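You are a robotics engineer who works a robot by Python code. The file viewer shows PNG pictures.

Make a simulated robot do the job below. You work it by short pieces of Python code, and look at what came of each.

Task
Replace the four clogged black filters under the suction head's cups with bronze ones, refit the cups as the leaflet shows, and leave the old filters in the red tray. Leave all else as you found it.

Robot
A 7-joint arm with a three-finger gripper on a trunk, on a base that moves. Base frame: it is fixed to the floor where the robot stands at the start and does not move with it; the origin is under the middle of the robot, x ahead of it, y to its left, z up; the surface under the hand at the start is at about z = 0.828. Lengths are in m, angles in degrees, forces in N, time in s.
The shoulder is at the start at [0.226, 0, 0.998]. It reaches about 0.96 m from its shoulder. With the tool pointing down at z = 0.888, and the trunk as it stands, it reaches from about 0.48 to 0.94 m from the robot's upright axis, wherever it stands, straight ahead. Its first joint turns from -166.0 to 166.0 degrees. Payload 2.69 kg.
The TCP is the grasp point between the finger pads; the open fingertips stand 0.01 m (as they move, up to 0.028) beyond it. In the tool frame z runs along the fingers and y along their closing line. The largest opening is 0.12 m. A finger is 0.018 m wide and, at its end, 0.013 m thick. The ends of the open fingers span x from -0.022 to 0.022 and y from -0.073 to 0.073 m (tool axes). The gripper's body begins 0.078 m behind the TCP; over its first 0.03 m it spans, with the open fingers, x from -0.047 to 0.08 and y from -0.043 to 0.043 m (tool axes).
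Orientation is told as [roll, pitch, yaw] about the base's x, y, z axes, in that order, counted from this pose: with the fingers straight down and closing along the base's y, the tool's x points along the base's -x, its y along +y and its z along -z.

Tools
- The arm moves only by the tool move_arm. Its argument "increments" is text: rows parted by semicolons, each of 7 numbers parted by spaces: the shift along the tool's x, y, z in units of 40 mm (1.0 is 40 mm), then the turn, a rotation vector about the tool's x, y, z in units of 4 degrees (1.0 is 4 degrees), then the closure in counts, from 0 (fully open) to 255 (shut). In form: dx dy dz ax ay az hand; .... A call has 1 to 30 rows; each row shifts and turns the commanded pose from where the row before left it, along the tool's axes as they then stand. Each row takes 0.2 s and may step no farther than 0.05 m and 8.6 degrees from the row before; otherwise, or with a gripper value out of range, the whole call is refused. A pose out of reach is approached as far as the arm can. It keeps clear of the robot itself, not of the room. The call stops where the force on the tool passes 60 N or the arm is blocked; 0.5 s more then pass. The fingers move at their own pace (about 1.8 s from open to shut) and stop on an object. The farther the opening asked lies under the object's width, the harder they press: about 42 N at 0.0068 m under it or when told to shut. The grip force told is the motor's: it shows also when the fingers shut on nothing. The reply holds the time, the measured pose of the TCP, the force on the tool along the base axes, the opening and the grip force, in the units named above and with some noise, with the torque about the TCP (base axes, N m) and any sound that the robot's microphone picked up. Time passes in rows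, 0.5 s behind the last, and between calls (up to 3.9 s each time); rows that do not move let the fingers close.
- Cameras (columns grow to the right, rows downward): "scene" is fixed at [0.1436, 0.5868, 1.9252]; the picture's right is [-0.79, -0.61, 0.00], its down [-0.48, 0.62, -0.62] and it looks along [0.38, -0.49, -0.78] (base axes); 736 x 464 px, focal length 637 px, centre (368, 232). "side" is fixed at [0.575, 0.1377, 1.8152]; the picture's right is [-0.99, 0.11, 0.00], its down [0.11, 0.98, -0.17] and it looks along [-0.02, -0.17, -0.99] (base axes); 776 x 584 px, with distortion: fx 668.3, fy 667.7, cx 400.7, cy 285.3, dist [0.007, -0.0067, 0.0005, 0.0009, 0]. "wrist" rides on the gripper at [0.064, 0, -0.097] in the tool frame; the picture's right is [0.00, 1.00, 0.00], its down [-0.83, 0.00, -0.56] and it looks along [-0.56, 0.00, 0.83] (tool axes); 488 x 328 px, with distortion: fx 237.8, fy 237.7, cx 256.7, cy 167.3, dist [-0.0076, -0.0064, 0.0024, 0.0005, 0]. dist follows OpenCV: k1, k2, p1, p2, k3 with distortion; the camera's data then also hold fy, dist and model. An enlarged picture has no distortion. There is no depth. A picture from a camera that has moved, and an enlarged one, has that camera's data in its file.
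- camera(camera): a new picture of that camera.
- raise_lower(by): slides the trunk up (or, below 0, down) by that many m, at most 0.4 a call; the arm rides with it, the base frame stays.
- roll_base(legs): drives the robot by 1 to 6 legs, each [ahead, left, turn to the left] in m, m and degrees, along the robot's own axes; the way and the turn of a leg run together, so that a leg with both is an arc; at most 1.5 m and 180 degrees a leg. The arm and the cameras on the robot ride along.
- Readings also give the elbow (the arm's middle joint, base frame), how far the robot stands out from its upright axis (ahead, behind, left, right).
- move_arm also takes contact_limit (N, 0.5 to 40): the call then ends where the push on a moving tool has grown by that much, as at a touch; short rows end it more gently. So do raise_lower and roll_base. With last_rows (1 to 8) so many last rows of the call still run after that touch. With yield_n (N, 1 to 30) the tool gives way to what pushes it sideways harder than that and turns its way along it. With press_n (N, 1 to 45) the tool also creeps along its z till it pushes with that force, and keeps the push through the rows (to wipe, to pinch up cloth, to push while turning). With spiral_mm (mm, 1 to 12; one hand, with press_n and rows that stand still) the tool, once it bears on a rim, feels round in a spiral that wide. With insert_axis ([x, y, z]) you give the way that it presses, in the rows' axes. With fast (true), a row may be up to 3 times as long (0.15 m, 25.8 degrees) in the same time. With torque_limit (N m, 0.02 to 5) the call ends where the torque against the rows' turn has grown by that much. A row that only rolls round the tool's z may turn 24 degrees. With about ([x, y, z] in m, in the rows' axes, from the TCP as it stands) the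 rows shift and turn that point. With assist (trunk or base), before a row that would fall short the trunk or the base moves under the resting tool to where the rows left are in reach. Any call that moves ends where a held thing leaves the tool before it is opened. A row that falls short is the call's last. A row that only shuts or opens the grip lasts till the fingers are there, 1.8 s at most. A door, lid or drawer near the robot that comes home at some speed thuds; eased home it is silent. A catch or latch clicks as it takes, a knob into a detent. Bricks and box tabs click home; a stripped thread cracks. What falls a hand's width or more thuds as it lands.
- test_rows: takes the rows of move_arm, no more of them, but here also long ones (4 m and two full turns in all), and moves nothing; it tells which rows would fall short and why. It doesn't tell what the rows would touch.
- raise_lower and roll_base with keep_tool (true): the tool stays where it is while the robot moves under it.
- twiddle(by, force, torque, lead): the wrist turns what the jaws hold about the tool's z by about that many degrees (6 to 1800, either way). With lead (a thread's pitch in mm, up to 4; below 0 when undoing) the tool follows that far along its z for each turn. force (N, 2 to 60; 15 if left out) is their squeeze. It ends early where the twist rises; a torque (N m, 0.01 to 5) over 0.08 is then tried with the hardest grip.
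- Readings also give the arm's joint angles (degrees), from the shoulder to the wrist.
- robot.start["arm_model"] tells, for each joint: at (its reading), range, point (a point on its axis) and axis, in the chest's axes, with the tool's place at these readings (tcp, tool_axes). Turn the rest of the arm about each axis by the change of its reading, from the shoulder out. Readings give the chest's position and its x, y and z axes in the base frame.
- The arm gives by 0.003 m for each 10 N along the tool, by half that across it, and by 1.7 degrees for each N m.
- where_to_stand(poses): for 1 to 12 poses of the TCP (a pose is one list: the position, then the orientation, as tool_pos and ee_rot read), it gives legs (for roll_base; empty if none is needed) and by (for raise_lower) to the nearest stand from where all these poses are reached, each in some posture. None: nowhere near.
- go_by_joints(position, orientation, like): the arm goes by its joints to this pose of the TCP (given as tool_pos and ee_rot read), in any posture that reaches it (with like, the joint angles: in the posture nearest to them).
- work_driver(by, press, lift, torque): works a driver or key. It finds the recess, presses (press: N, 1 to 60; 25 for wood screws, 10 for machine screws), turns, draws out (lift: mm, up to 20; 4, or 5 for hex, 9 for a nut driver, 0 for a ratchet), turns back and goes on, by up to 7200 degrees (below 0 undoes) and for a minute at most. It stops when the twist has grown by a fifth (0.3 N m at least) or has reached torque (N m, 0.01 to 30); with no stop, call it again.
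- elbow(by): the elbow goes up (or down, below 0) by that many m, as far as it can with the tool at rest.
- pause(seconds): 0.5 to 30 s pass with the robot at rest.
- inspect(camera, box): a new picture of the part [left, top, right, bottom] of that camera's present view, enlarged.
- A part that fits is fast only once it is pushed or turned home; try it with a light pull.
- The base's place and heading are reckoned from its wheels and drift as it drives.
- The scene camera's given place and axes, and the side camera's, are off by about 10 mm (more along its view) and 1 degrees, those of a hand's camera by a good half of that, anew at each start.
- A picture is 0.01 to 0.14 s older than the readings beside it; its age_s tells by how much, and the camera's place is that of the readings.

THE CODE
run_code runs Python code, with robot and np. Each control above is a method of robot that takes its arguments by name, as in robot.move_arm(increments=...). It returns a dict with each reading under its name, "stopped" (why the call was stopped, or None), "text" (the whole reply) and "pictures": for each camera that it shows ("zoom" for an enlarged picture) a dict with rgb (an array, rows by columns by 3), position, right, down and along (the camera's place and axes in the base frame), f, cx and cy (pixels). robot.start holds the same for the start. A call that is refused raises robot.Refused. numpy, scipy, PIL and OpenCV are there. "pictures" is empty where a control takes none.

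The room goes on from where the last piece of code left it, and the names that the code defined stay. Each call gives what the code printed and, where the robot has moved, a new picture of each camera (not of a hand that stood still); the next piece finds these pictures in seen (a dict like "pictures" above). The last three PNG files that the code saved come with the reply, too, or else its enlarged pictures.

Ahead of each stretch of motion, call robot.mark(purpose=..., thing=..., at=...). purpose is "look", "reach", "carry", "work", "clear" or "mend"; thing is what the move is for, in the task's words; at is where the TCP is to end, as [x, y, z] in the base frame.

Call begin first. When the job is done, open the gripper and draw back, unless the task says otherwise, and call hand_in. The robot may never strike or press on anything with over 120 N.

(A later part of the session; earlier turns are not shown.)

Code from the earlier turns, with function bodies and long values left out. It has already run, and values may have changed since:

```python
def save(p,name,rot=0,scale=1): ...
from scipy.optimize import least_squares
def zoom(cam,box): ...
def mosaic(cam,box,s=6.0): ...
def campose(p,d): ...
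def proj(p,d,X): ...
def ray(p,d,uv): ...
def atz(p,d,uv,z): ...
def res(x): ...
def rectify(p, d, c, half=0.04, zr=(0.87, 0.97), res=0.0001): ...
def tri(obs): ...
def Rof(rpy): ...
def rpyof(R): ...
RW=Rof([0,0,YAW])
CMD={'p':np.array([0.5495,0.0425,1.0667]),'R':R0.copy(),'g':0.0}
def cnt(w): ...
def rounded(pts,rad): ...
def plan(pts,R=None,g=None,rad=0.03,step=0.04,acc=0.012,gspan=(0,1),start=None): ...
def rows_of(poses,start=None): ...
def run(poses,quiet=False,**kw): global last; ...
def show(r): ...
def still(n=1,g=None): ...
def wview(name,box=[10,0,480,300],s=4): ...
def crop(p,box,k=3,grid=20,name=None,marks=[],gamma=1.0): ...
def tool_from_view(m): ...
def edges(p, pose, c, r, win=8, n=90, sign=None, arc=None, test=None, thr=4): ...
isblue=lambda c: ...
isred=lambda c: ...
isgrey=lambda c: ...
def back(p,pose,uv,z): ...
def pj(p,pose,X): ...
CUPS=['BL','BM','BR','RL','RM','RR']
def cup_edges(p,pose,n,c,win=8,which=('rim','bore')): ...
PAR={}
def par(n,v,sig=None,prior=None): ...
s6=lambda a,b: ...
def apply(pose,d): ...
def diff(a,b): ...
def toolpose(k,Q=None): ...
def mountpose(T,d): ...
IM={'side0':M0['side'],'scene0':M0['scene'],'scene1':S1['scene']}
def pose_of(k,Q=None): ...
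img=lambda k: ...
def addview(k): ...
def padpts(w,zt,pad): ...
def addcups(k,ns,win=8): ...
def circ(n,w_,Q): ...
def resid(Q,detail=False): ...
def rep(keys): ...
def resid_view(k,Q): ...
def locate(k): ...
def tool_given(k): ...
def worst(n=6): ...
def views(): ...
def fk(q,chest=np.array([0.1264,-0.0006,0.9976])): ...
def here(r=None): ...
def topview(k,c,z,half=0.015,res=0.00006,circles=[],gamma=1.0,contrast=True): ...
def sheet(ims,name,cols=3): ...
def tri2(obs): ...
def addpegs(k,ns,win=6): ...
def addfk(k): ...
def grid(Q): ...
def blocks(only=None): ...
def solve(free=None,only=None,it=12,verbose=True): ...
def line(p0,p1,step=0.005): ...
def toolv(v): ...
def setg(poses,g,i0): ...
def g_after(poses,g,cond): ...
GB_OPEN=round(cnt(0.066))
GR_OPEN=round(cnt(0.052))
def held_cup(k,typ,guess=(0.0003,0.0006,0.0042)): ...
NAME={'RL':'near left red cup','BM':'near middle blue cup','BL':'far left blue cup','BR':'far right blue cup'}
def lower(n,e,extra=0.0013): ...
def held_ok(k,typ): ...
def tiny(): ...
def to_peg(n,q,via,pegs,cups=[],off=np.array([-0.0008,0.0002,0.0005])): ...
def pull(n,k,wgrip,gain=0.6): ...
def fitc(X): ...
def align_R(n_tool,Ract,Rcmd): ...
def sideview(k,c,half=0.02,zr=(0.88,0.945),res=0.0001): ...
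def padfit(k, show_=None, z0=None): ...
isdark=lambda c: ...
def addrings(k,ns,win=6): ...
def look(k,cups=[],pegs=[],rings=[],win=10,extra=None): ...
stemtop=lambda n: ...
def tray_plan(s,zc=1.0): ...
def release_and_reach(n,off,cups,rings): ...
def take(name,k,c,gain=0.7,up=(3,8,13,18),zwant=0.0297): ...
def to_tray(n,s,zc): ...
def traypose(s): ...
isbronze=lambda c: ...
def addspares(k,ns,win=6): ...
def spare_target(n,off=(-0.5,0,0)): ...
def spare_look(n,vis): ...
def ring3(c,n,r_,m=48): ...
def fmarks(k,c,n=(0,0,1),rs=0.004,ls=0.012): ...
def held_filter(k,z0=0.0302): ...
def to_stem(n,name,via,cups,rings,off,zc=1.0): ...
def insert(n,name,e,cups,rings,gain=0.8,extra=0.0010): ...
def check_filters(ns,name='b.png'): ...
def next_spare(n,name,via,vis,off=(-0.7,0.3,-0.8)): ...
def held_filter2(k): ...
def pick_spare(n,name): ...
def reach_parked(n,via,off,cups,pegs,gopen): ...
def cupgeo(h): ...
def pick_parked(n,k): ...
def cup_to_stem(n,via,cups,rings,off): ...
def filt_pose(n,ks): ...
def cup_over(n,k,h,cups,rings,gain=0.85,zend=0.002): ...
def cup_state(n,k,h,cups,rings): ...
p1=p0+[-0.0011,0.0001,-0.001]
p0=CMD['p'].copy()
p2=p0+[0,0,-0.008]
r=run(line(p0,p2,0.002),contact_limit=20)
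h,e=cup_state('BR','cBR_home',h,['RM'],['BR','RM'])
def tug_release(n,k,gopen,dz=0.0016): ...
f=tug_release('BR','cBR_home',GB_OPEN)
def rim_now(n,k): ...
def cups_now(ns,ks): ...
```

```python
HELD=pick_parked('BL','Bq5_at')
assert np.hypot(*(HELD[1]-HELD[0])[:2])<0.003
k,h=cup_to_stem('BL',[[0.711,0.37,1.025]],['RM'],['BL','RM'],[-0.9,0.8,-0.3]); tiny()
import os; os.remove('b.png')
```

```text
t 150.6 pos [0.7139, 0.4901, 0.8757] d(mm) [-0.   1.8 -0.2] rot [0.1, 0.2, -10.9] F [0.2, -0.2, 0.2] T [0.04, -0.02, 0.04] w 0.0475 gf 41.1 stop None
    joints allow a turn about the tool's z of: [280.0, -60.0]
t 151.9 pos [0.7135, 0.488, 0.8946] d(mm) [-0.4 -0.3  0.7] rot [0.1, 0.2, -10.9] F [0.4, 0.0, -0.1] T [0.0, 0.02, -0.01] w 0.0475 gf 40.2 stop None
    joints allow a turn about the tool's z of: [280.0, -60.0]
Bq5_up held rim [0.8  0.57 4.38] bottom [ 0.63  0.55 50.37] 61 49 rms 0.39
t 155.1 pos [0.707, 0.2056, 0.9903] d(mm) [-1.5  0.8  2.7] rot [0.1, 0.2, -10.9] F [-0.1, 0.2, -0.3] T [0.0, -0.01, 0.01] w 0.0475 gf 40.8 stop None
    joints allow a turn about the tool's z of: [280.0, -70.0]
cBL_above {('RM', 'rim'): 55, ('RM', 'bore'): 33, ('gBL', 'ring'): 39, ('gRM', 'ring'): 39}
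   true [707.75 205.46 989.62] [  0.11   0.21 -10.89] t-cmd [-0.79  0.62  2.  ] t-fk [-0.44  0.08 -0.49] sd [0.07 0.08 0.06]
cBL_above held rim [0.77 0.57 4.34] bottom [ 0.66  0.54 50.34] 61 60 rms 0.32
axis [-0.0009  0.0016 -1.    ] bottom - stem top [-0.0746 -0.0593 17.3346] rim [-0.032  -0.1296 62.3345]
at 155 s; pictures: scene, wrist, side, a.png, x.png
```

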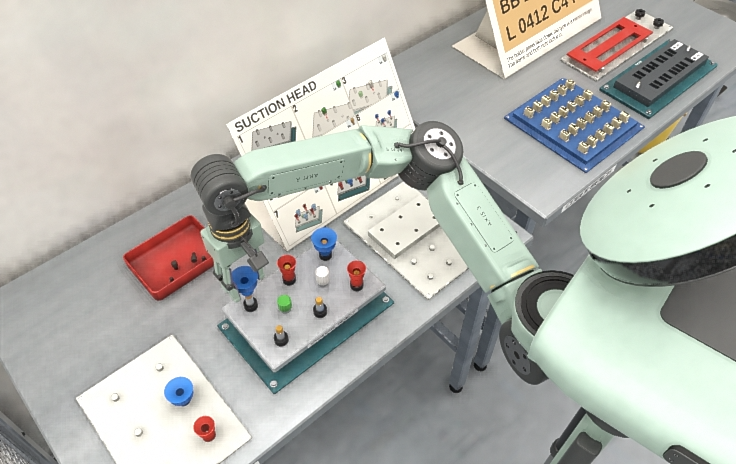

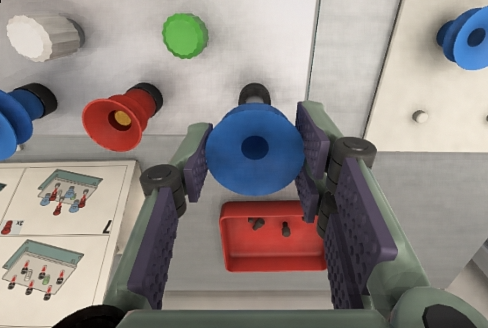

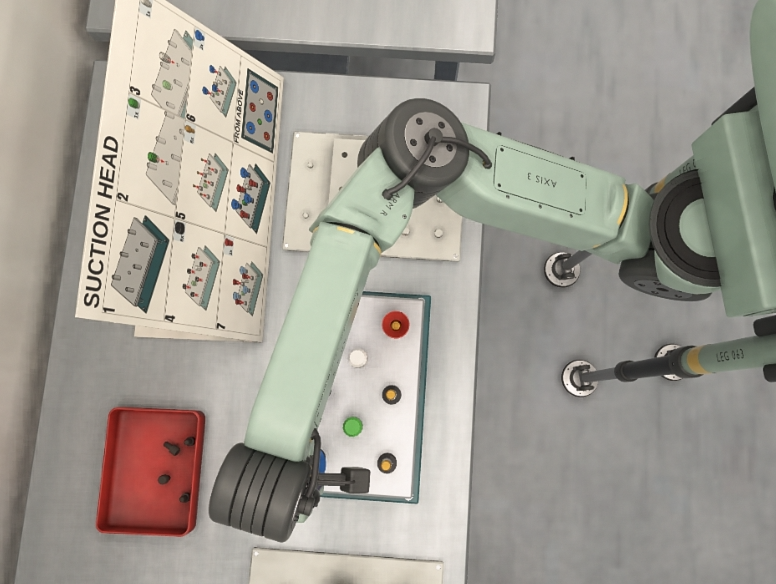

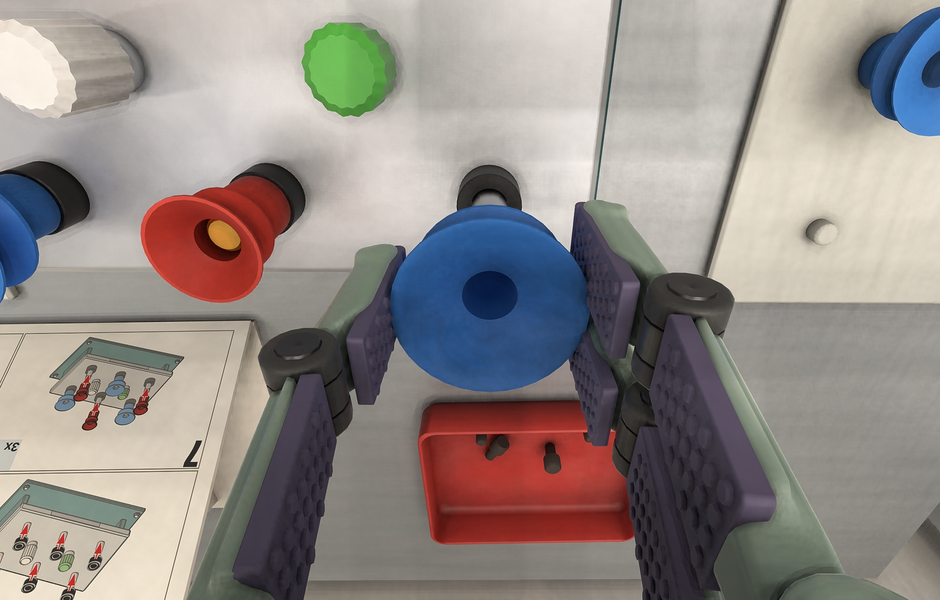

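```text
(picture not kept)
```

```python
def fit_cup(n,k,h,cups,rings,gain=0.7):
    T=toolpose(k); rim,bot,n_=cupgeo(h); a=T[1]@n_; e=T[0]+T[1]@bot-stemtop(n)
    assert np.hypot(a[0],a[1])<0.015 and np.hypot(e[0],e[1])<0.0025
    d=np.array([-e[0],-e[1],0])*gain
    if np.linalg.norm(d)<0.0002: d*=0
    p0=CMD['p'].copy(); p1=p0+d+[0,0,-0.004]; p2=p0+d+[0,0,-e[2]-0.0176]
    robot.mark(purpose='work',thing='push the '+NAME[n]+' onto its stem',at=list(map(float,p2-[0,0,0.0024])))
    r=run(line(p0,p1)+line(p1,p2,0.0045),contact_limit=8); assert r['stopped'] is None
    snap='snap' in r['text']
    h,e=cup_state(n,'c'+n+'_on',h,cups,rings); assert e[2]<-0.015
    p0=CMD['p'].copy(); r=run(line(p0,p0+[0,0,-(e[2]+0.020)-0.0056],0.002),contact_limit=20); assert r['stopped'] is None
    h,e=cup_state(n,'c'+n+'_home',h,cups,rings); assert (snap or 'snap' in r['text']) and abs(e[2]+0.020)<0.0007
fit_cup('BL',k,h,['RM'],['BL','RM'])
f=tug_release('BL','cBL_home',GB_OPEN); print('pull',f); assert f<-1.5
k,v=reach_parked('BM',[[0.70,0.33,1.008]],[-0.7,1.2,0.0],[],['q5','q1'],GB_OPEN); tiny()
```

```text
t 157.0 pos [0.7094, 0.2054, 0.9532] d(mm) [0.9 0.6 0.5] rot [0.0, 0.2, -10.9] F [-0.6, 0.6, -0.3] T [0.01, -0.01, -0.01] w 0.0475 gf 40.5 stop None
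    joints allow a turn about the tool's z of: [280.0, -70.0]
cBL_on {('RM', 'rim'): 51, ('RM', 'bore'): 35, ('gBL', 'ring'): 32, ('gRM', 'ring'): 39}
   true [708.53 205.85 953.24] [  0.     0.17 -10.94] t-cmd [-0.01  1.01  0.55] t-fk [-0.45  0.05  0.1 ] sd [0.05 0.05 0.06]
cBL_on held rim [0.77 0.56 4.37] bottom [ 0.74  0.54 50.37] 61 49 rms 0.36
axis [-0.0025 -0.     -1.    ] bottom - stem top [  0.6397   0.2449 -19.0753] rim - home [0.7506 0.2463 0.9246]
t 158.0 pos [0.7093, 0.206, 0.9523] d(mm) [0.8 1.2 6.1] rot [0.0, 0.1, -10.9] F [-0.5, -1.9, 9.8] T [-0.05, 0.04, 0.01] w 0.0475 gf 41.0 stop None
    joints allow a turn about the tool's z of: [280.0, -70.0] | heard: snap
cBL_home {('RM', 'rim'): 50, ('RM', 'bore'): 35, ('gBL', 'ring'): 29, ('gRM', 'ring'): 39}
   true [707.79 205.65 952.26] [  0.01   0.07 -10.91] t-cmd [-0.75  0.8   6.09] t-fk [ 0.04 -1.52  0.8 ] sd [0.05 0.05 0.06]
cBL_home held rim [0.74 0.55 4.4 ] bottom [ 0.52  0.56 50.4 ] 60 59 rms 0.29
axis [ 0.0036 -0.0004 -1.    ] bottom - stem top [  0.1995   0.0089 -20.0899] rim - home [ 0.0388  0.027  -0.0902]
t 158.6 pos [0.7093, 0.206, 0.9523] d(mm) [ 0.8  1.2 -1.6] rot [0.0, 0.1, -10.9] F [-4.1, -1.5, -4.2] T [0.06, -0.1, 0.0] w 0.0475 gf 40.5 stop None
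    joints allow a turn about the tool's z of: [280.0, -70.0]
t 159.8 pos [0.7093, 0.2059, 0.9524] d(mm) [ 0.8  1.1 -1.5] rot [0.0, 0.2, -10.9] F [-0.3, -0.6, -1.0] T [0.03, 0.0, 0.01] w 0.0654 gf 0.1 stop None
    mean force: [-0.05, -0.51, -0.22] | joints allow a turn about the tool's z of: [280.0, -70.0]
pull -4.2
t 162.4 pos [0.6975, 0.4011, 0.8741] d(mm) [ 0.1  1.9 -1.7] rot [0.0, 0.2, -10.9] F [-0.4, 0.6, -0.4] T [-0.01, -0.01, 0.01] w 0.0654 gf 0.1 stop None
    joints allow a turn about the tool's z of: [270.0, -70.0]
Bq2_at q5 27; Bq2_at q1 27; Bq2_at q5 27; Bq2_at q1 27; Bq2_at {('Bq2', 'rim'): 55, ('q5', 'peg'): 27, ('q1', 'peg'): 27}
   true [697.65 400.38 874.85] [ -0.06   0.17 -10.87] t-cmd [ 0.22  1.18 -0.94] t-fk [-0.05 -0.86 -0.14] sd [0.05 0.02 0.05]
cup in tool [1.0982 0.4468 3.0656]
at 162 s; pictures: scene, wrist, side, x.png
```

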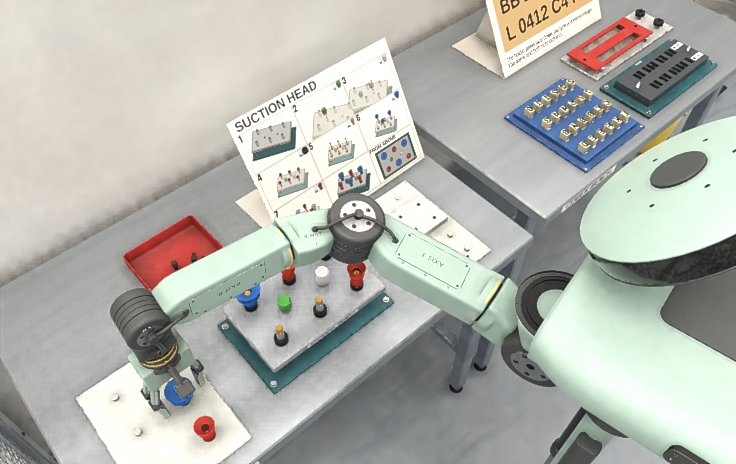

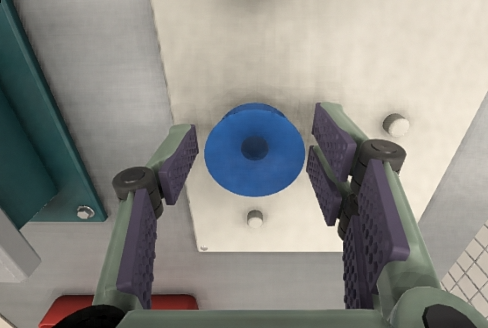

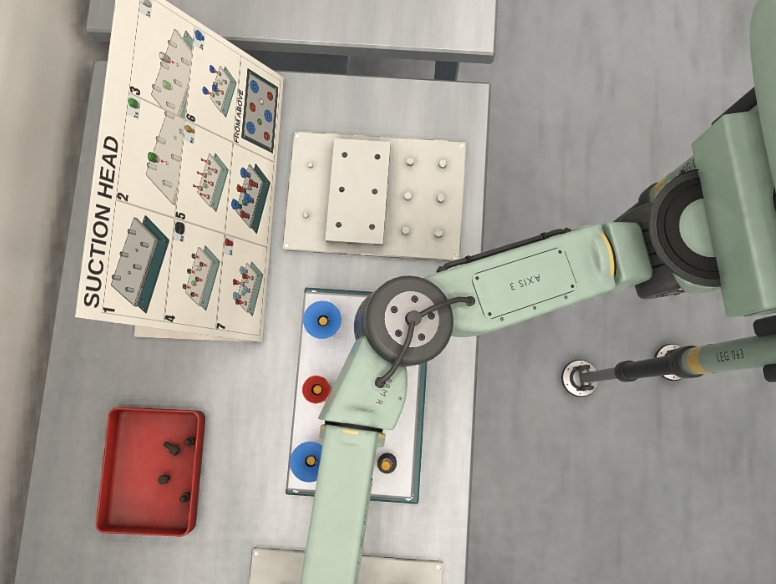

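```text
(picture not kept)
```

```python
HELD=pick_parked('BM','Bq2_at')
assert np.hypot(*(HELD[1]-HELD[0])[:2])<0.003
k,h=cup_to_stem('BM',[[0.665,0.315,1.025]],['RM','RR'],['BM','RL','RR'],[-0.9,0.6,0.8]); os.remove('b.png')
```

```text
t 163.8 pos [0.6968, 0.4016, 0.8763] d(mm) [0.  2.4 0.5] rot [0.0, 0.1, -10.9] F [-0.8, 0.4, -0.5] T [-0.03, 0.0, -0.02] w 0.0478 gf 40.8 stop None
    joints allow a turn about the tool's z of: [270.0, -80.0]
t 165.1 pos [0.6977, 0.4001, 0.8945] d(mm) [0.9 0.9 0.7] rot [0.0, 0.2, -10.9] F [-0.7, 0.2, 0.1] T [-0.01, 0.0, -0.01] w 0.0478 gf 40.5 stop None
    joints allow a turn about the tool's z of: [270.0, -70.0]
Bq2_up held rim [0.46 0.62 4.28] bottom [ 0.26  0.74 50.27] 61 50 rms 0.41
t 168.2 pos [0.5969, 0.1358, 0.9844] d(mm) [-0.   1.1 -2. ] rot [0.0, 0.1, -10.9] F [0.4, -0.6, -0.5] T [-0.04, -0.03, 0.0] w 0.0478 gf 40.3 stop None
    joints allow a turn about the tool's z of: [270.0, -80.0]
cBM_above {('RM', 'rim'): 55, ('RM', 'bore'): 35, ('RR', 'rim'): 48, ('RR', 'bore'): 33, ('gBM', 'ring'): 39, ('gRL', 'ring'): 22, ('gRR', 'ring'): 39}
   true [596.78 135.64 985.64] [ -0.02   0.16 -10.9 ] t-cmd [-0.15  0.94 -0.77] t-fk [-0.14 -1.05  0.36] sd [0.03 0.06 0.04]
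cBM_above held rim [0.47 0.62 4.27] bottom [ 0.21  0.73 50.27] 61 60 rms 0.33
axis [ 0.0034  0.0014 -1.    ] bottom - stem top [ 0.6721  0.3347 13.4383] rim [ 0.5192  0.2737 58.438 ]
at 168 s; pictures: scene, wrist, side, a.png
```

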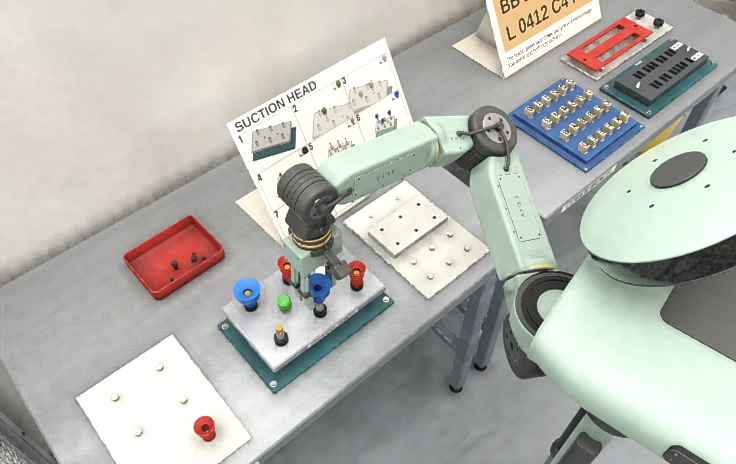

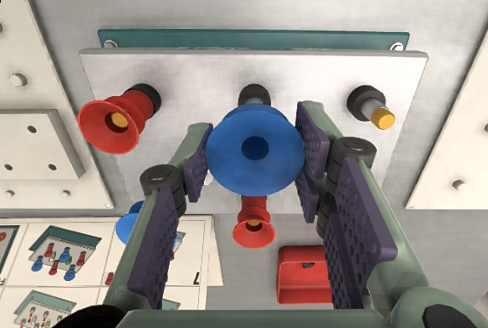

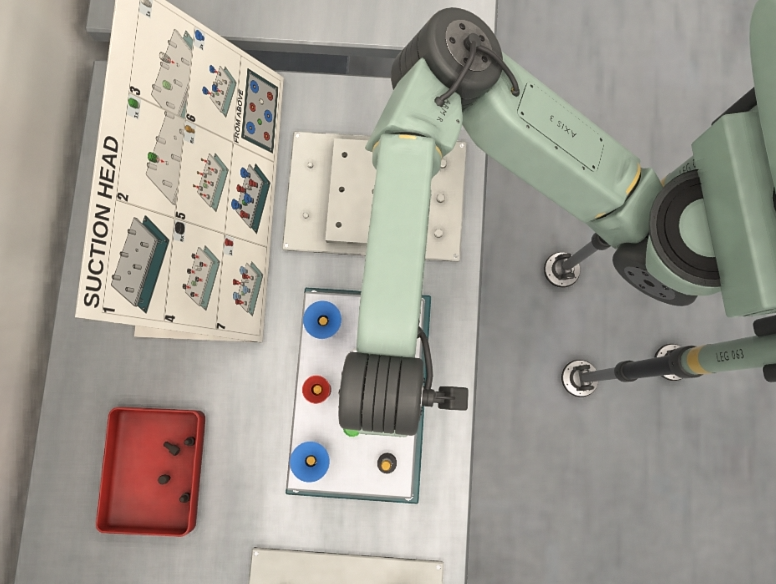

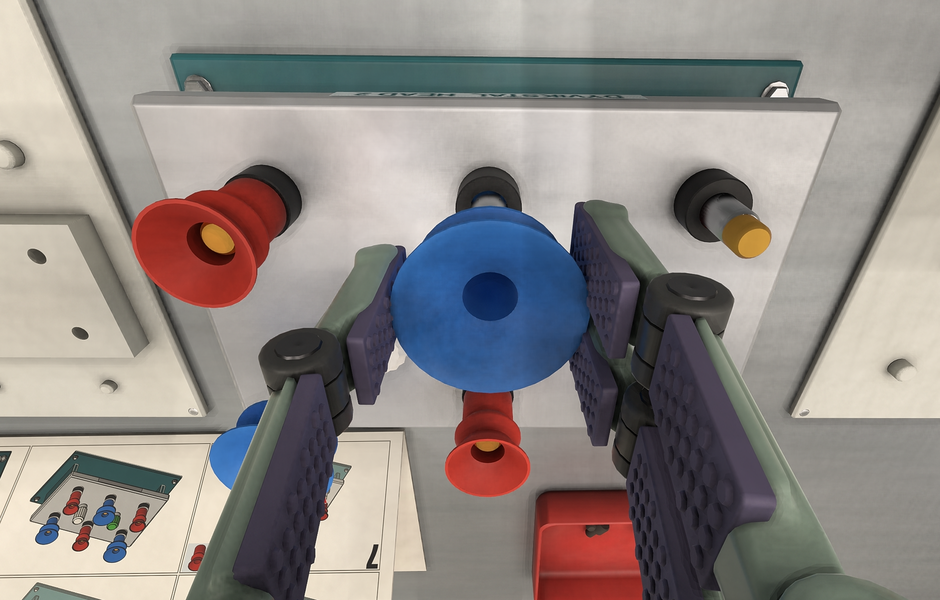

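```python
fit_cup('BM',k,h,['RM','RR'],['BM','RL','RR'])
f=tug_release('BM','cBM_home',GB_OPEN); print('pull',f); assert f<-1.5
tgt=PAR['PRq3']+[0,0,0.004]-toolv([0.2,0.6,0])-np.array([-0.6,0.9,-0.5])/1000; p0=CMD['p'].copy()
robot.mark(purpose='reach',thing='parked '+NAME['RL'],at=list(map(float,tgt)))
poses=plan([[p0[0],p0[1],1.012],[0.609,0.34,1.005],[tgt[0],tgt[1],0.95],tgt],R=RW,rad=[0.025,0.05,0.04])
r=run(g_after(poses,GR_OPEN,lambda p:p[1]>0.19)); assert r['stopped'] is None
T=look('Rq3_at',cups=['Rq3'],pegs=['q2','q6']); print('cup in tool',T[1].T@(PAR['PRq3']-T[0])*1000); tiny()
```

```text
t 170.2 pos [0.5962, 0.1355, 0.9555] d(mm) [-0.3  1.   0.1] rot [0.0, 0.2, -10.9] F [0.3, 0.4, -0.8] T [0.02, -0.03, -0.01] w 0.0478 gf 39.8 stop None
    joints allow a turn about the tool's z of: [270.0, -80.0]
cBM_on {('RM', 'rim'): 45, ('RM', 'bore'): 31, ('RR', 'rim'): 54, ('RR', 'bore'): 35, ('gBM', 'ring'): 33, ('gRL', 'ring'): 26, ('gRR', 'ring'): 39}
   true [596.46 135.66 955.93] [ -0.01   0.16 -10.87] t-cmd [-0.    1.2   0.56] t-fk [-0.14 -0.81 -0.09] sd [0.02 0.04 0.03]
cBM_on held rim [0.45 0.61 4.23] bottom [ 0.34  0.77 50.23] 61 47 rms 0.38
axis [ 0.0003  0.0033 -1.    ] bottom - stem top [  0.2253   0.4254 -16.2323] rim - home [0.2118 0.277  3.7674]
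t 171.4 pos [0.597, 0.1359, 0.9519] d(mm) [0.5 1.4 5.9] rot [-0.1, 0.1, -10.9] F [-0.8, -2.8, 12.3] T [-0.13, 0.05, 0.0] w 0.0478 gf 40.9 stop None
    joints allow a turn about the tool's z of: [270.0, -80.0] | heard: snap
cBM_home {('RM', 'rim'): 42, ('RM', 'bore'): 29, ('RR', 'rim'): 49, ('RR', 'bore'): 35, ('gBM', 'ring'): 29, ('gRL', 'ring'): 21, ('gRR', 'ring'): 39}
   true [596.24 135.41 952.11] [ -0.13   0.04 -10.9 ] t-cmd [-0.21  0.94  6.11] t-fk [-0.19  0.12  0.1 ] sd [0.02 0.04 0.04]
cBM_home held rim [0.46 0.62 4.24] bottom [ 0.3   0.74 50.24] 61 53 rms 0.27
axis [ 0.0028 -0.0003 -1.    ] bottom - stem top [  0.1215   0.0108 -20.0614] rim - home [-0.0032  0.0237 -0.0616]
t 172.0 pos [0.597, 0.1359, 0.9519] d(mm) [ 0.5  1.4 -1.8] rot [-0.1, 0.1, -10.9] F [-0.9, 0.0, -5.0] T [-0.03, -0.03, 0.0] w 0.0478 gf 40.2 stop None
    joints allow a turn about the tool's z of: [270.0, -80.0]
t 173.2 pos [0.597, 0.1358, 0.952] d(mm) [ 0.5  1.3 -1.7] rot [-0.1, 0.1, -10.9] F [-0.3, 0.6, 0.5] T [0.01, -0.02, 0.02] w 0.0664 gf 0.0 stop None
    mean force: [-0.09, -0.19, -0.13] | joints allow a turn about the tool's z of: [270.0, -80.0]
pull -5.0
t 176.2 pos [0.6155, 0.4178, 0.8748] d(mm) [ 1.2  0.8 -1.4] rot [-0.1, 0.2, -10.9] F [0.2, 0.4, 0.5] T [0.03, -0.02, 0.02] w 0.0524 gf 0.1 stop None
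    joints allow a turn about the tool's z of: [260.0, -90.0]
Rq3_at q2 27; Rq3_at q6 27; Rq3_at q2 27; Rq3_at q6 27; Rq3_at {('Rq3', 'rim'): 55, ('q2', 'peg'): 27, ('q6', 'peg'): 27}
   true [615.02 417.26 875.23] [ -0.07   0.15 -10.86] t-cmd [ 0.73  0.29 -1.  ] t-fk [ 0.54  0.36 -1.48] sd [0.05 0.02 0.06]
cup in tool [1.6062 0.9491 3.5009]
at 176 s; pictures: scene, wrist, side, x.png
```

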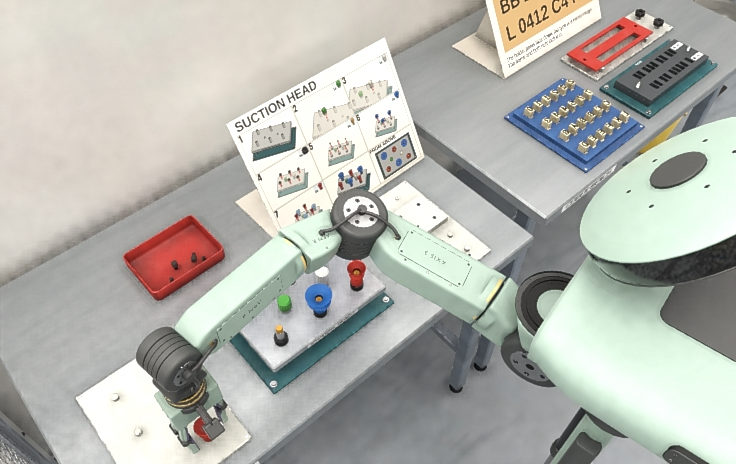

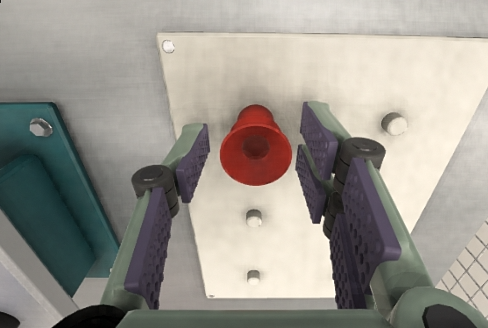

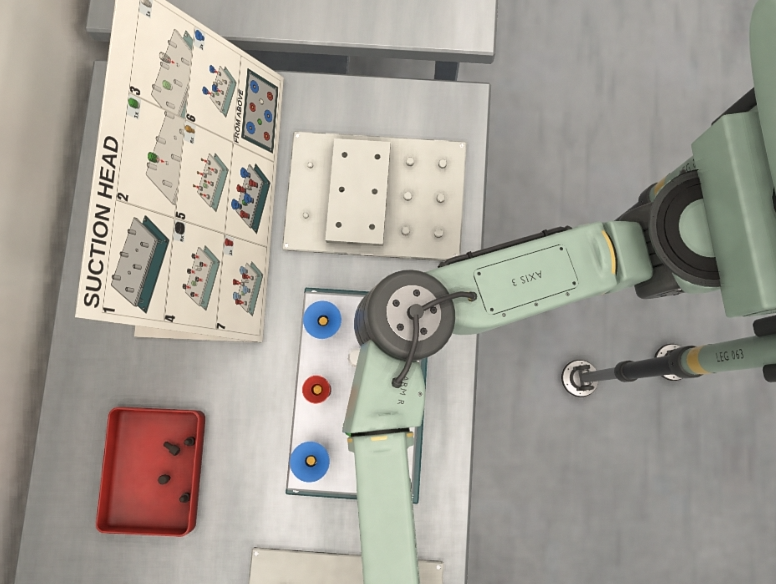

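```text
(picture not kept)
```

```python
HELD=pick_parked('RL','Rq3_at')
assert np.hypot(*(HELD[1]-HELD[0])[:2])<0.003
k,h=cup_to_stem('RL',[[0.613,0.33,1.022]],['BM','BL'],['RL','BM'],[-0.3,0.9,-0.5]); os.remove('b.png')
```

```text
t 176.8 pos [0.6143, 0.4175, 0.876] d(mm) [ 0.9  0.1 -0.2] rot [0.0, 0.2, -10.9] F [-0.1, 0.0, -0.3] T [0.0, 0.01, 0.02] w 0.034 gf 7.7 stop None
    joints allow a turn about the tool's z of: [260.0, -90.0]
t 178.0 pos [0.6133, 0.4185, 0.8944] d(mm) [-0.1  1.1  0.2] rot [0.0, 0.2, -10.9] F [0.1, -0.4, -0.1] T [-0.02, 0.01, 0.01] w 0.034 gf 40.6 stop None
    joints allow a turn about the tool's z of: [260.0, -90.0]
Rq3_up held rim [0.85 0.55 3.74] bottom [ 0.7   0.52 49.74] 61 43 rms 0.32
t 180.8 pos [0.6151, 0.2242, 0.9875] d(mm) [1.3 1.3 0.3] rot [-0.1, 0.2, -10.9] F [0.1, 0.8, 0.2] T [-0.03, 0.02, -0.02] w 0.034 gf 40.2 stop None
    joints allow a turn about the tool's z of: [260.0, -90.0]
cRL_above {('BM', 'rim'): 55, ('BM', 'bore'): 36, ('BL', 'rim'): 25, ('BL', 'bore'): 36, ('gRL', 'ring'): 39, ('gBM', 'ring'): 31}
   true [613.54 224.14 987.73] [ -0.07   0.19 -10.87] t-cmd [-0.25  1.27  0.48] t-fk [ 0.78  0.4  -0.81] sd [0.04 0.06 0.05]
cRL_above held rim [0.94 0.59 3.61] bottom [ 0.72  0.39 49.61] 61 60 rms 0.30
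axis [ 0.0003 -0.0057 -1.    ] bottom - stem top [-0.1705  0.2189 16.1092] rim [-0.1861  0.4742 61.1085]
at 181 s; pictures: scene, wrist, side, a.png
```

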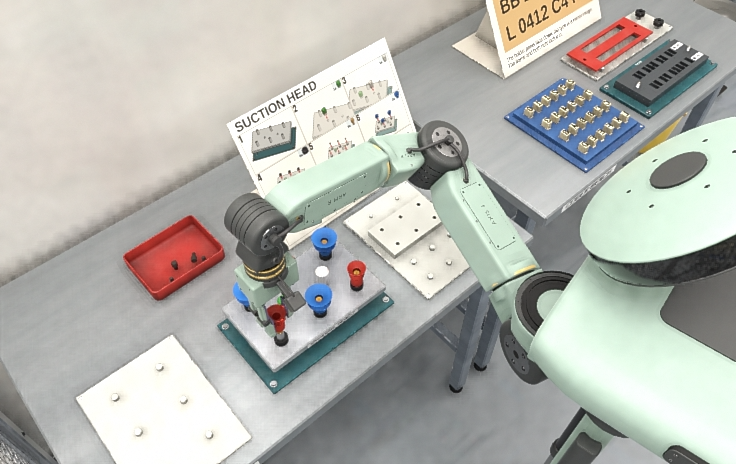

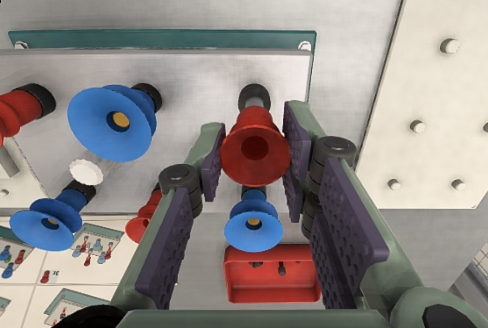

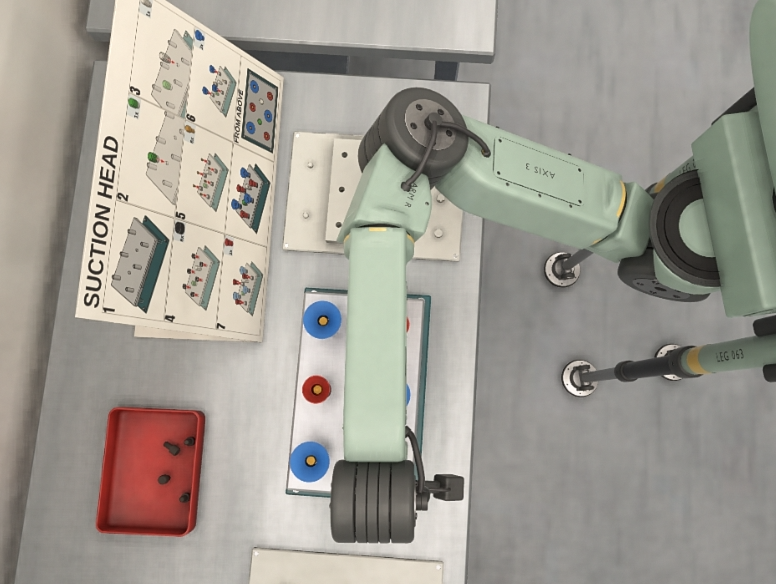

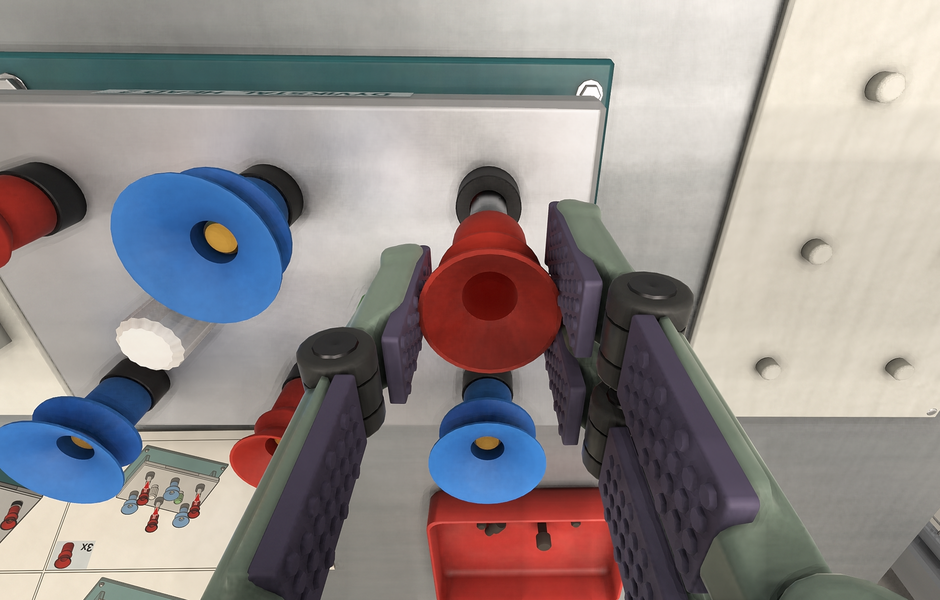

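```python
fit_cup('RL',k,h,['BM','BL'],['RL','BM'])
f=tug_release('RL','cRL_home',GR_OPEN); print('pull',f); assert f<-1.5
p0=CMD['p'].copy(); tgt=np.array([0.50,0.19,1.08])
poses=g_after(plan([[p0[0],p0[1],1.04],tgt],R=RW,rad=[0.04]),0,lambda p:p[2]>0.985)
tt=robot.test_rows(increments=rows_of(poses))['text']; print(tt); assert 'every row' in tt
robot.mark(purpose='clear',thing='suction head',at=list(map(float,tgt)))
r=run(poses)
IM['scF']=mosaic('scene',[215,220,400,395]); IM['sdF']=mosaic('side',[280,285,440,505])
cups_now(CUPS,['scF','sdF'])
save(IM['scF'],'a.png',0,0.9); save(IM['sdF'],'b.png',0,0.6); save(zoom('side',[85,395,215,545]),'c.png')
```

```text
t 182.9 pos [0.6142, 0.2239, 0.9542] d(mm) [0.4 1.  0.7] rot [0.0, 0.2, -10.9] F [-0.1, -1.3, 0.2] T [0.01, 0.03, 0.01] w 0.034 gf 40.1 stop None
    joints allow a turn about the tool's z of: [260.0, -90.0]
cRL_on {('BM', 'rim'): 53, ('BM', 'bore'): 35, ('BL', 'bore'): 37, ('gRL', 'ring'): 39, ('gBM', 'ring'): 30}
   true [613.61 224.21 954.66] [ -0.01   0.19 -10.85] t-cmd [-0.19  1.34  1.12] t-fk [ 1.31 -0.43 -1.06] sd [0.03 0.04 0.05]
cRL_on held rim [0.88 0.58 3.63] bottom [ 0.84  0.44 49.63] 61 45 rms 0.31
axis [-0.0029 -0.0026 -1.    ] bottom - stem top [ -0.202    0.4108 -16.9827] rim - home [-0.0701  0.5286  3.0169]
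t 184.2 pos [0.6143, 0.2235, 0.9513] d(mm) [0.5 0.6 6.4] rot [0.1, 0.1, -10.9] F [0.8, -0.9, 14.5] T [-0.01, 0.07, -0.03] w 0.034 gf 40.5 stop None
    joints allow a turn about the tool's z of: [260.0, -90.0] | heard: snap
cRL_home {('BM', 'rim'): 52, ('BM', 'bore'): 35, ('BL', 'bore'): 37, ('gRL', 'ring'): 39, ('gBM', 'ring'): 33}
   true [613.59 223.71 951.68] [  0.09   0.06 -10.87] t-cmd [-0.21  0.84  6.76] t-fk [0.2  0.21 1.18] sd [0.03 0.04 0.05]
cRL_home held rim [0.91 0.57 3.61] bottom [ 0.8   0.47 49.61] 61 48 rms 0.31
axis [ 0.0012 -0.0008 -1.    ] bottom - stem top [ -0.0586  -0.0077 -19.9408] rim - home [-0.1111  0.0299  0.0591]
t 185.0 pos [0.6143, 0.2235, 0.9513] d(mm) [ 0.5  0.6 -2. ] rot [0.1, 0.2, -10.9] F [3.1, 1.1, -4.5] T [0.1, -0.09, -0.01] w 0.034 gf 40.9 stop None
    joints allow a turn about the tool's z of: [260.0, -90.0]
t 186.2 pos [0.6144, 0.2236, 0.9514] d(mm) [ 0.6  0.7 -1.9] rot [0.0, 0.2, -10.9] F [0.9, -0.4, 0.3] T [0.02, -0.02, -0.03] w 0.0524 gf 0.5 stop None
    mean force: [-0.22, 0.29, 0.04] | joints allow a turn about the tool's z of: [260.0, -90.0]
pull -4.5
every row is in reach
t 188.2 pos [0.4989, 0.1909, 1.0804] d(mm) [-1.1  0.9  0.4] rot [0.0, -0.2, -10.8] F [0.6, 0.1, -0.2] T [0.02, -0.02, 0.0] w 0.1198 gf 0.1 stop None
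    joints allow a turn about the tool's z of: [250.0, -100.0]
BL rim - start mm [ 0.04 -0.03 -0.12] [(55, 34), (51, 46)]
BM rim - start mm [-0.01 -0.   -0.26] [(0, 6), (55, 35)]
BR rim - start mm [ 0.05 -0.07 -0.37] [(0, 0), (55, 48)]
RL rim - start mm [ 0.05 -0.02 -0.14] [(55, 32), (55, 46)]
RM rim - start mm [ 0.02  0.02 -0.1 ] [(55, 32), (55, 46)]
RR rim - start mm [-0.   -0.19 -1.3 ] [(0, 0), (55, 37)]
at 188 s; pictures: scene, wrist, side, a.png, b.png, c.png
```

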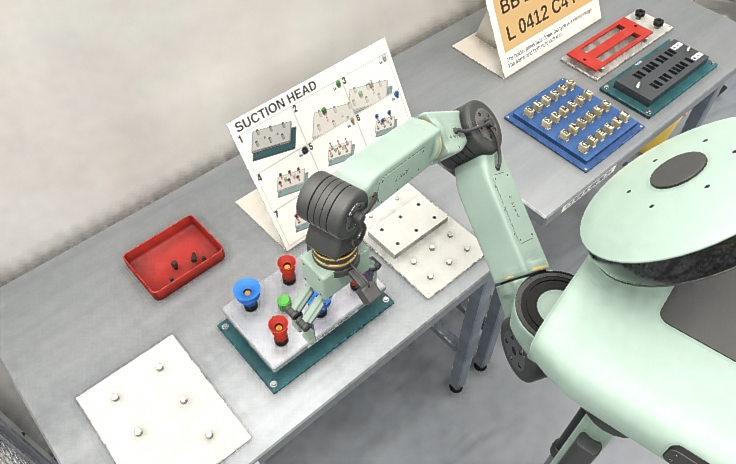

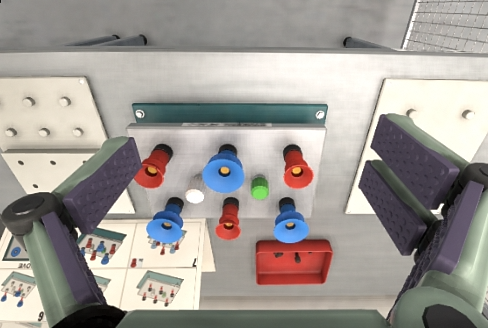

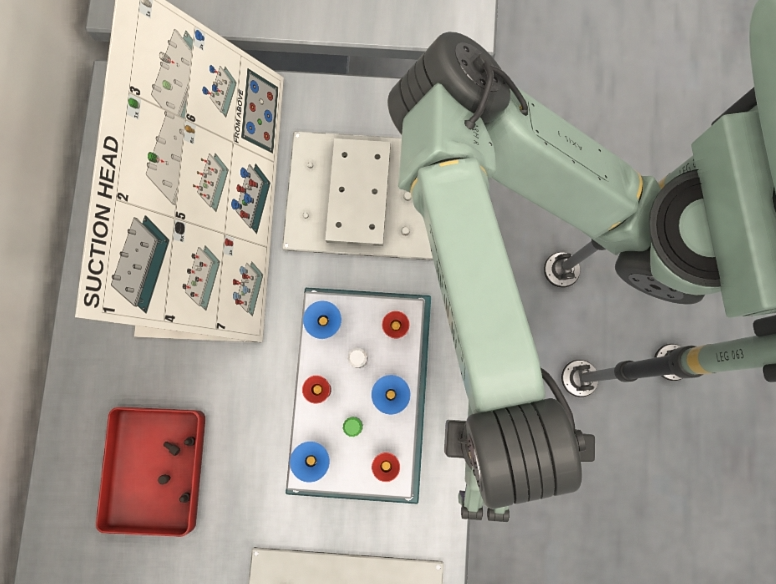

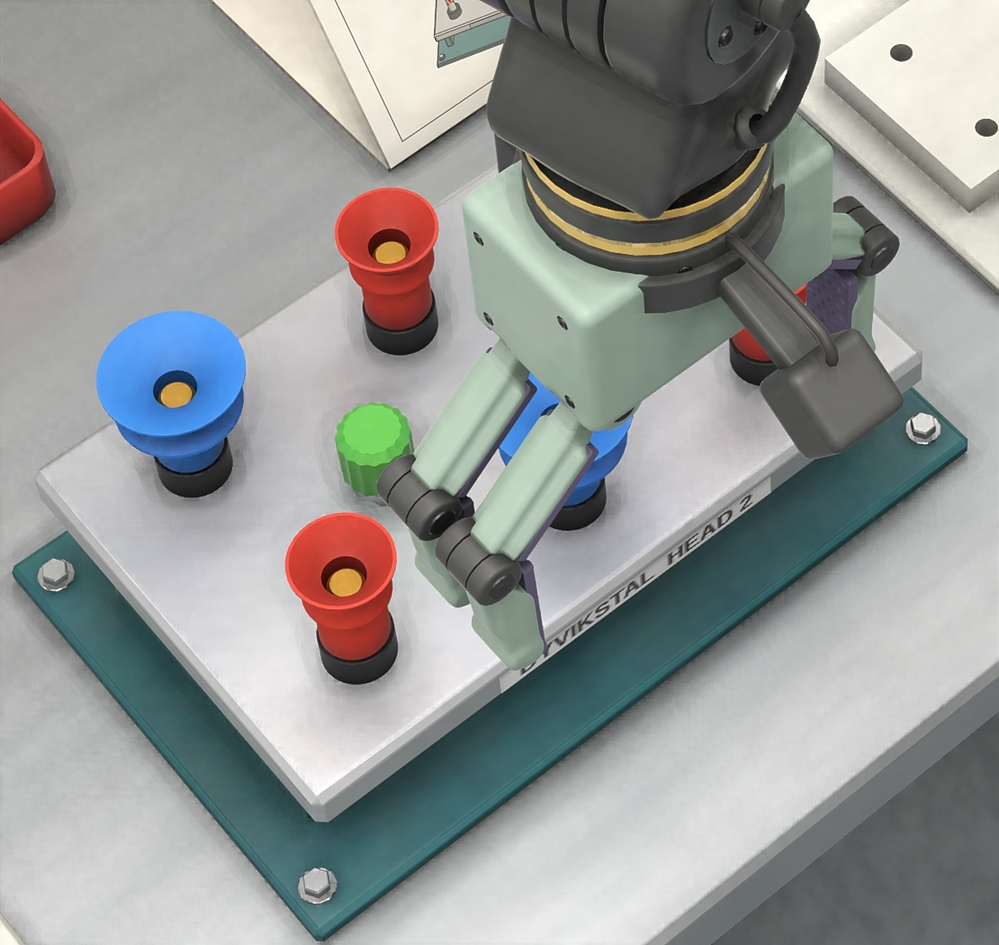

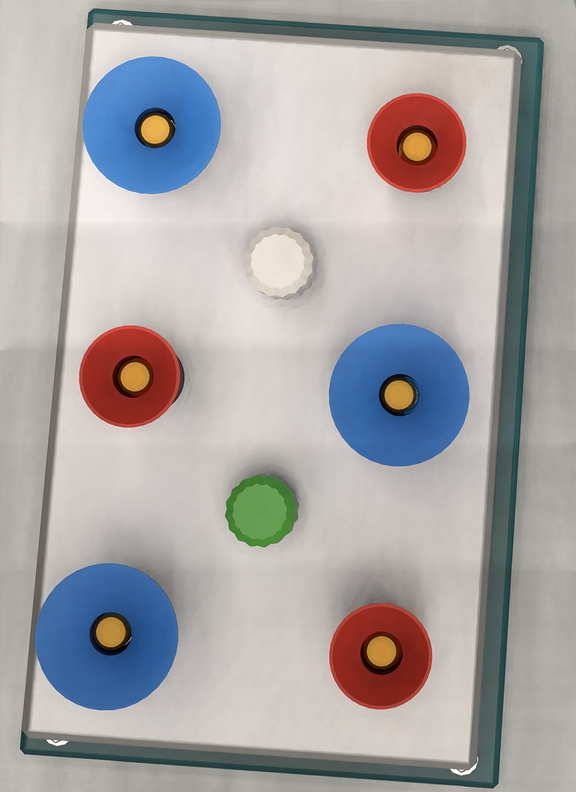

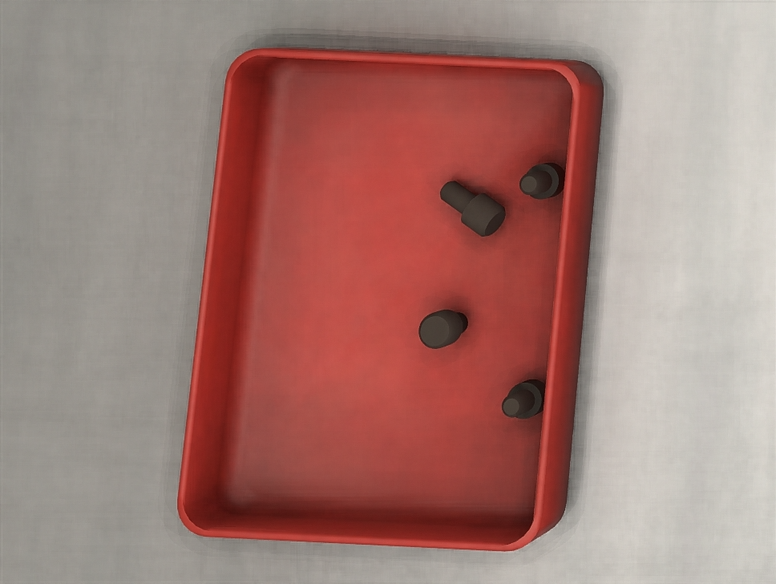

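```python
T=look('end',rings=CUPS,cups=['RM'])
cups_now(CUPS,['scF','sdF','end'])
out=[topview('end',stemtop(n),stemtop(n)[2]+0.010,0.012,0.0001,circles=[(stemtop(n)+[0,0,0.010],0.0053)],contrast=False) for n in CUPS]
sheet(out,'a.png',6)
```

```text
end {('RM', 'rim'): 55, ('RM', 'bore'): 35, ('gBL', 'ring'): 39, ('gBM', 'ring'): 39, ('gBR', 'ring'): 38, ('gRL', 'ring'): 39, ('gRM', 'ring'): 39, ('gRR', 'ring'): 23}
   true [ 499.7   190.96 1080.9 ] [  0.08  -0.15 -10.82] t-cmd [-0.3   0.96  0.9 ] t-fk [-0.33 -0.13 -0.92] sd [0.13 0.16 0.16]
BL rim - start mm [ 0.02 -0.01 -0.06] [(55, 34), (51, 46), (26, 35)]
BM rim - start mm [-0.02  0.02  0.05] [(0, 6), (55, 35), (55, 35)]
BR rim - start mm [ 0.01 -0.01  0.03] [(0, 0), (55, 48), (43, 36)]
RL rim - start mm [ 0.04  0.01 -0.09] [(55, 32), (55, 46), (55, 32)]
RM rim - start mm [-0.    0.02 -0.01] [(55, 32), (55, 46), (55, 35)]
RR rim - start mm [ 0.   -0.02 -0.02] [(0, 0), (55, 37), (39, 33)]
at 188 s; pictures: a.png
```

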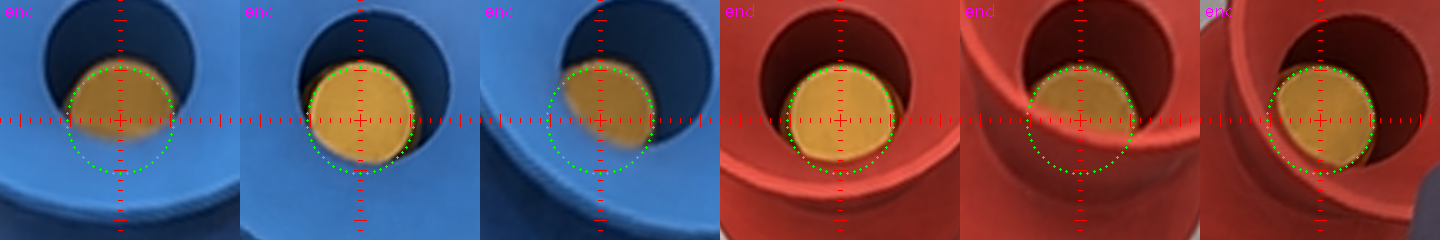

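Request:
hand_in()

```text
Handed in.
```

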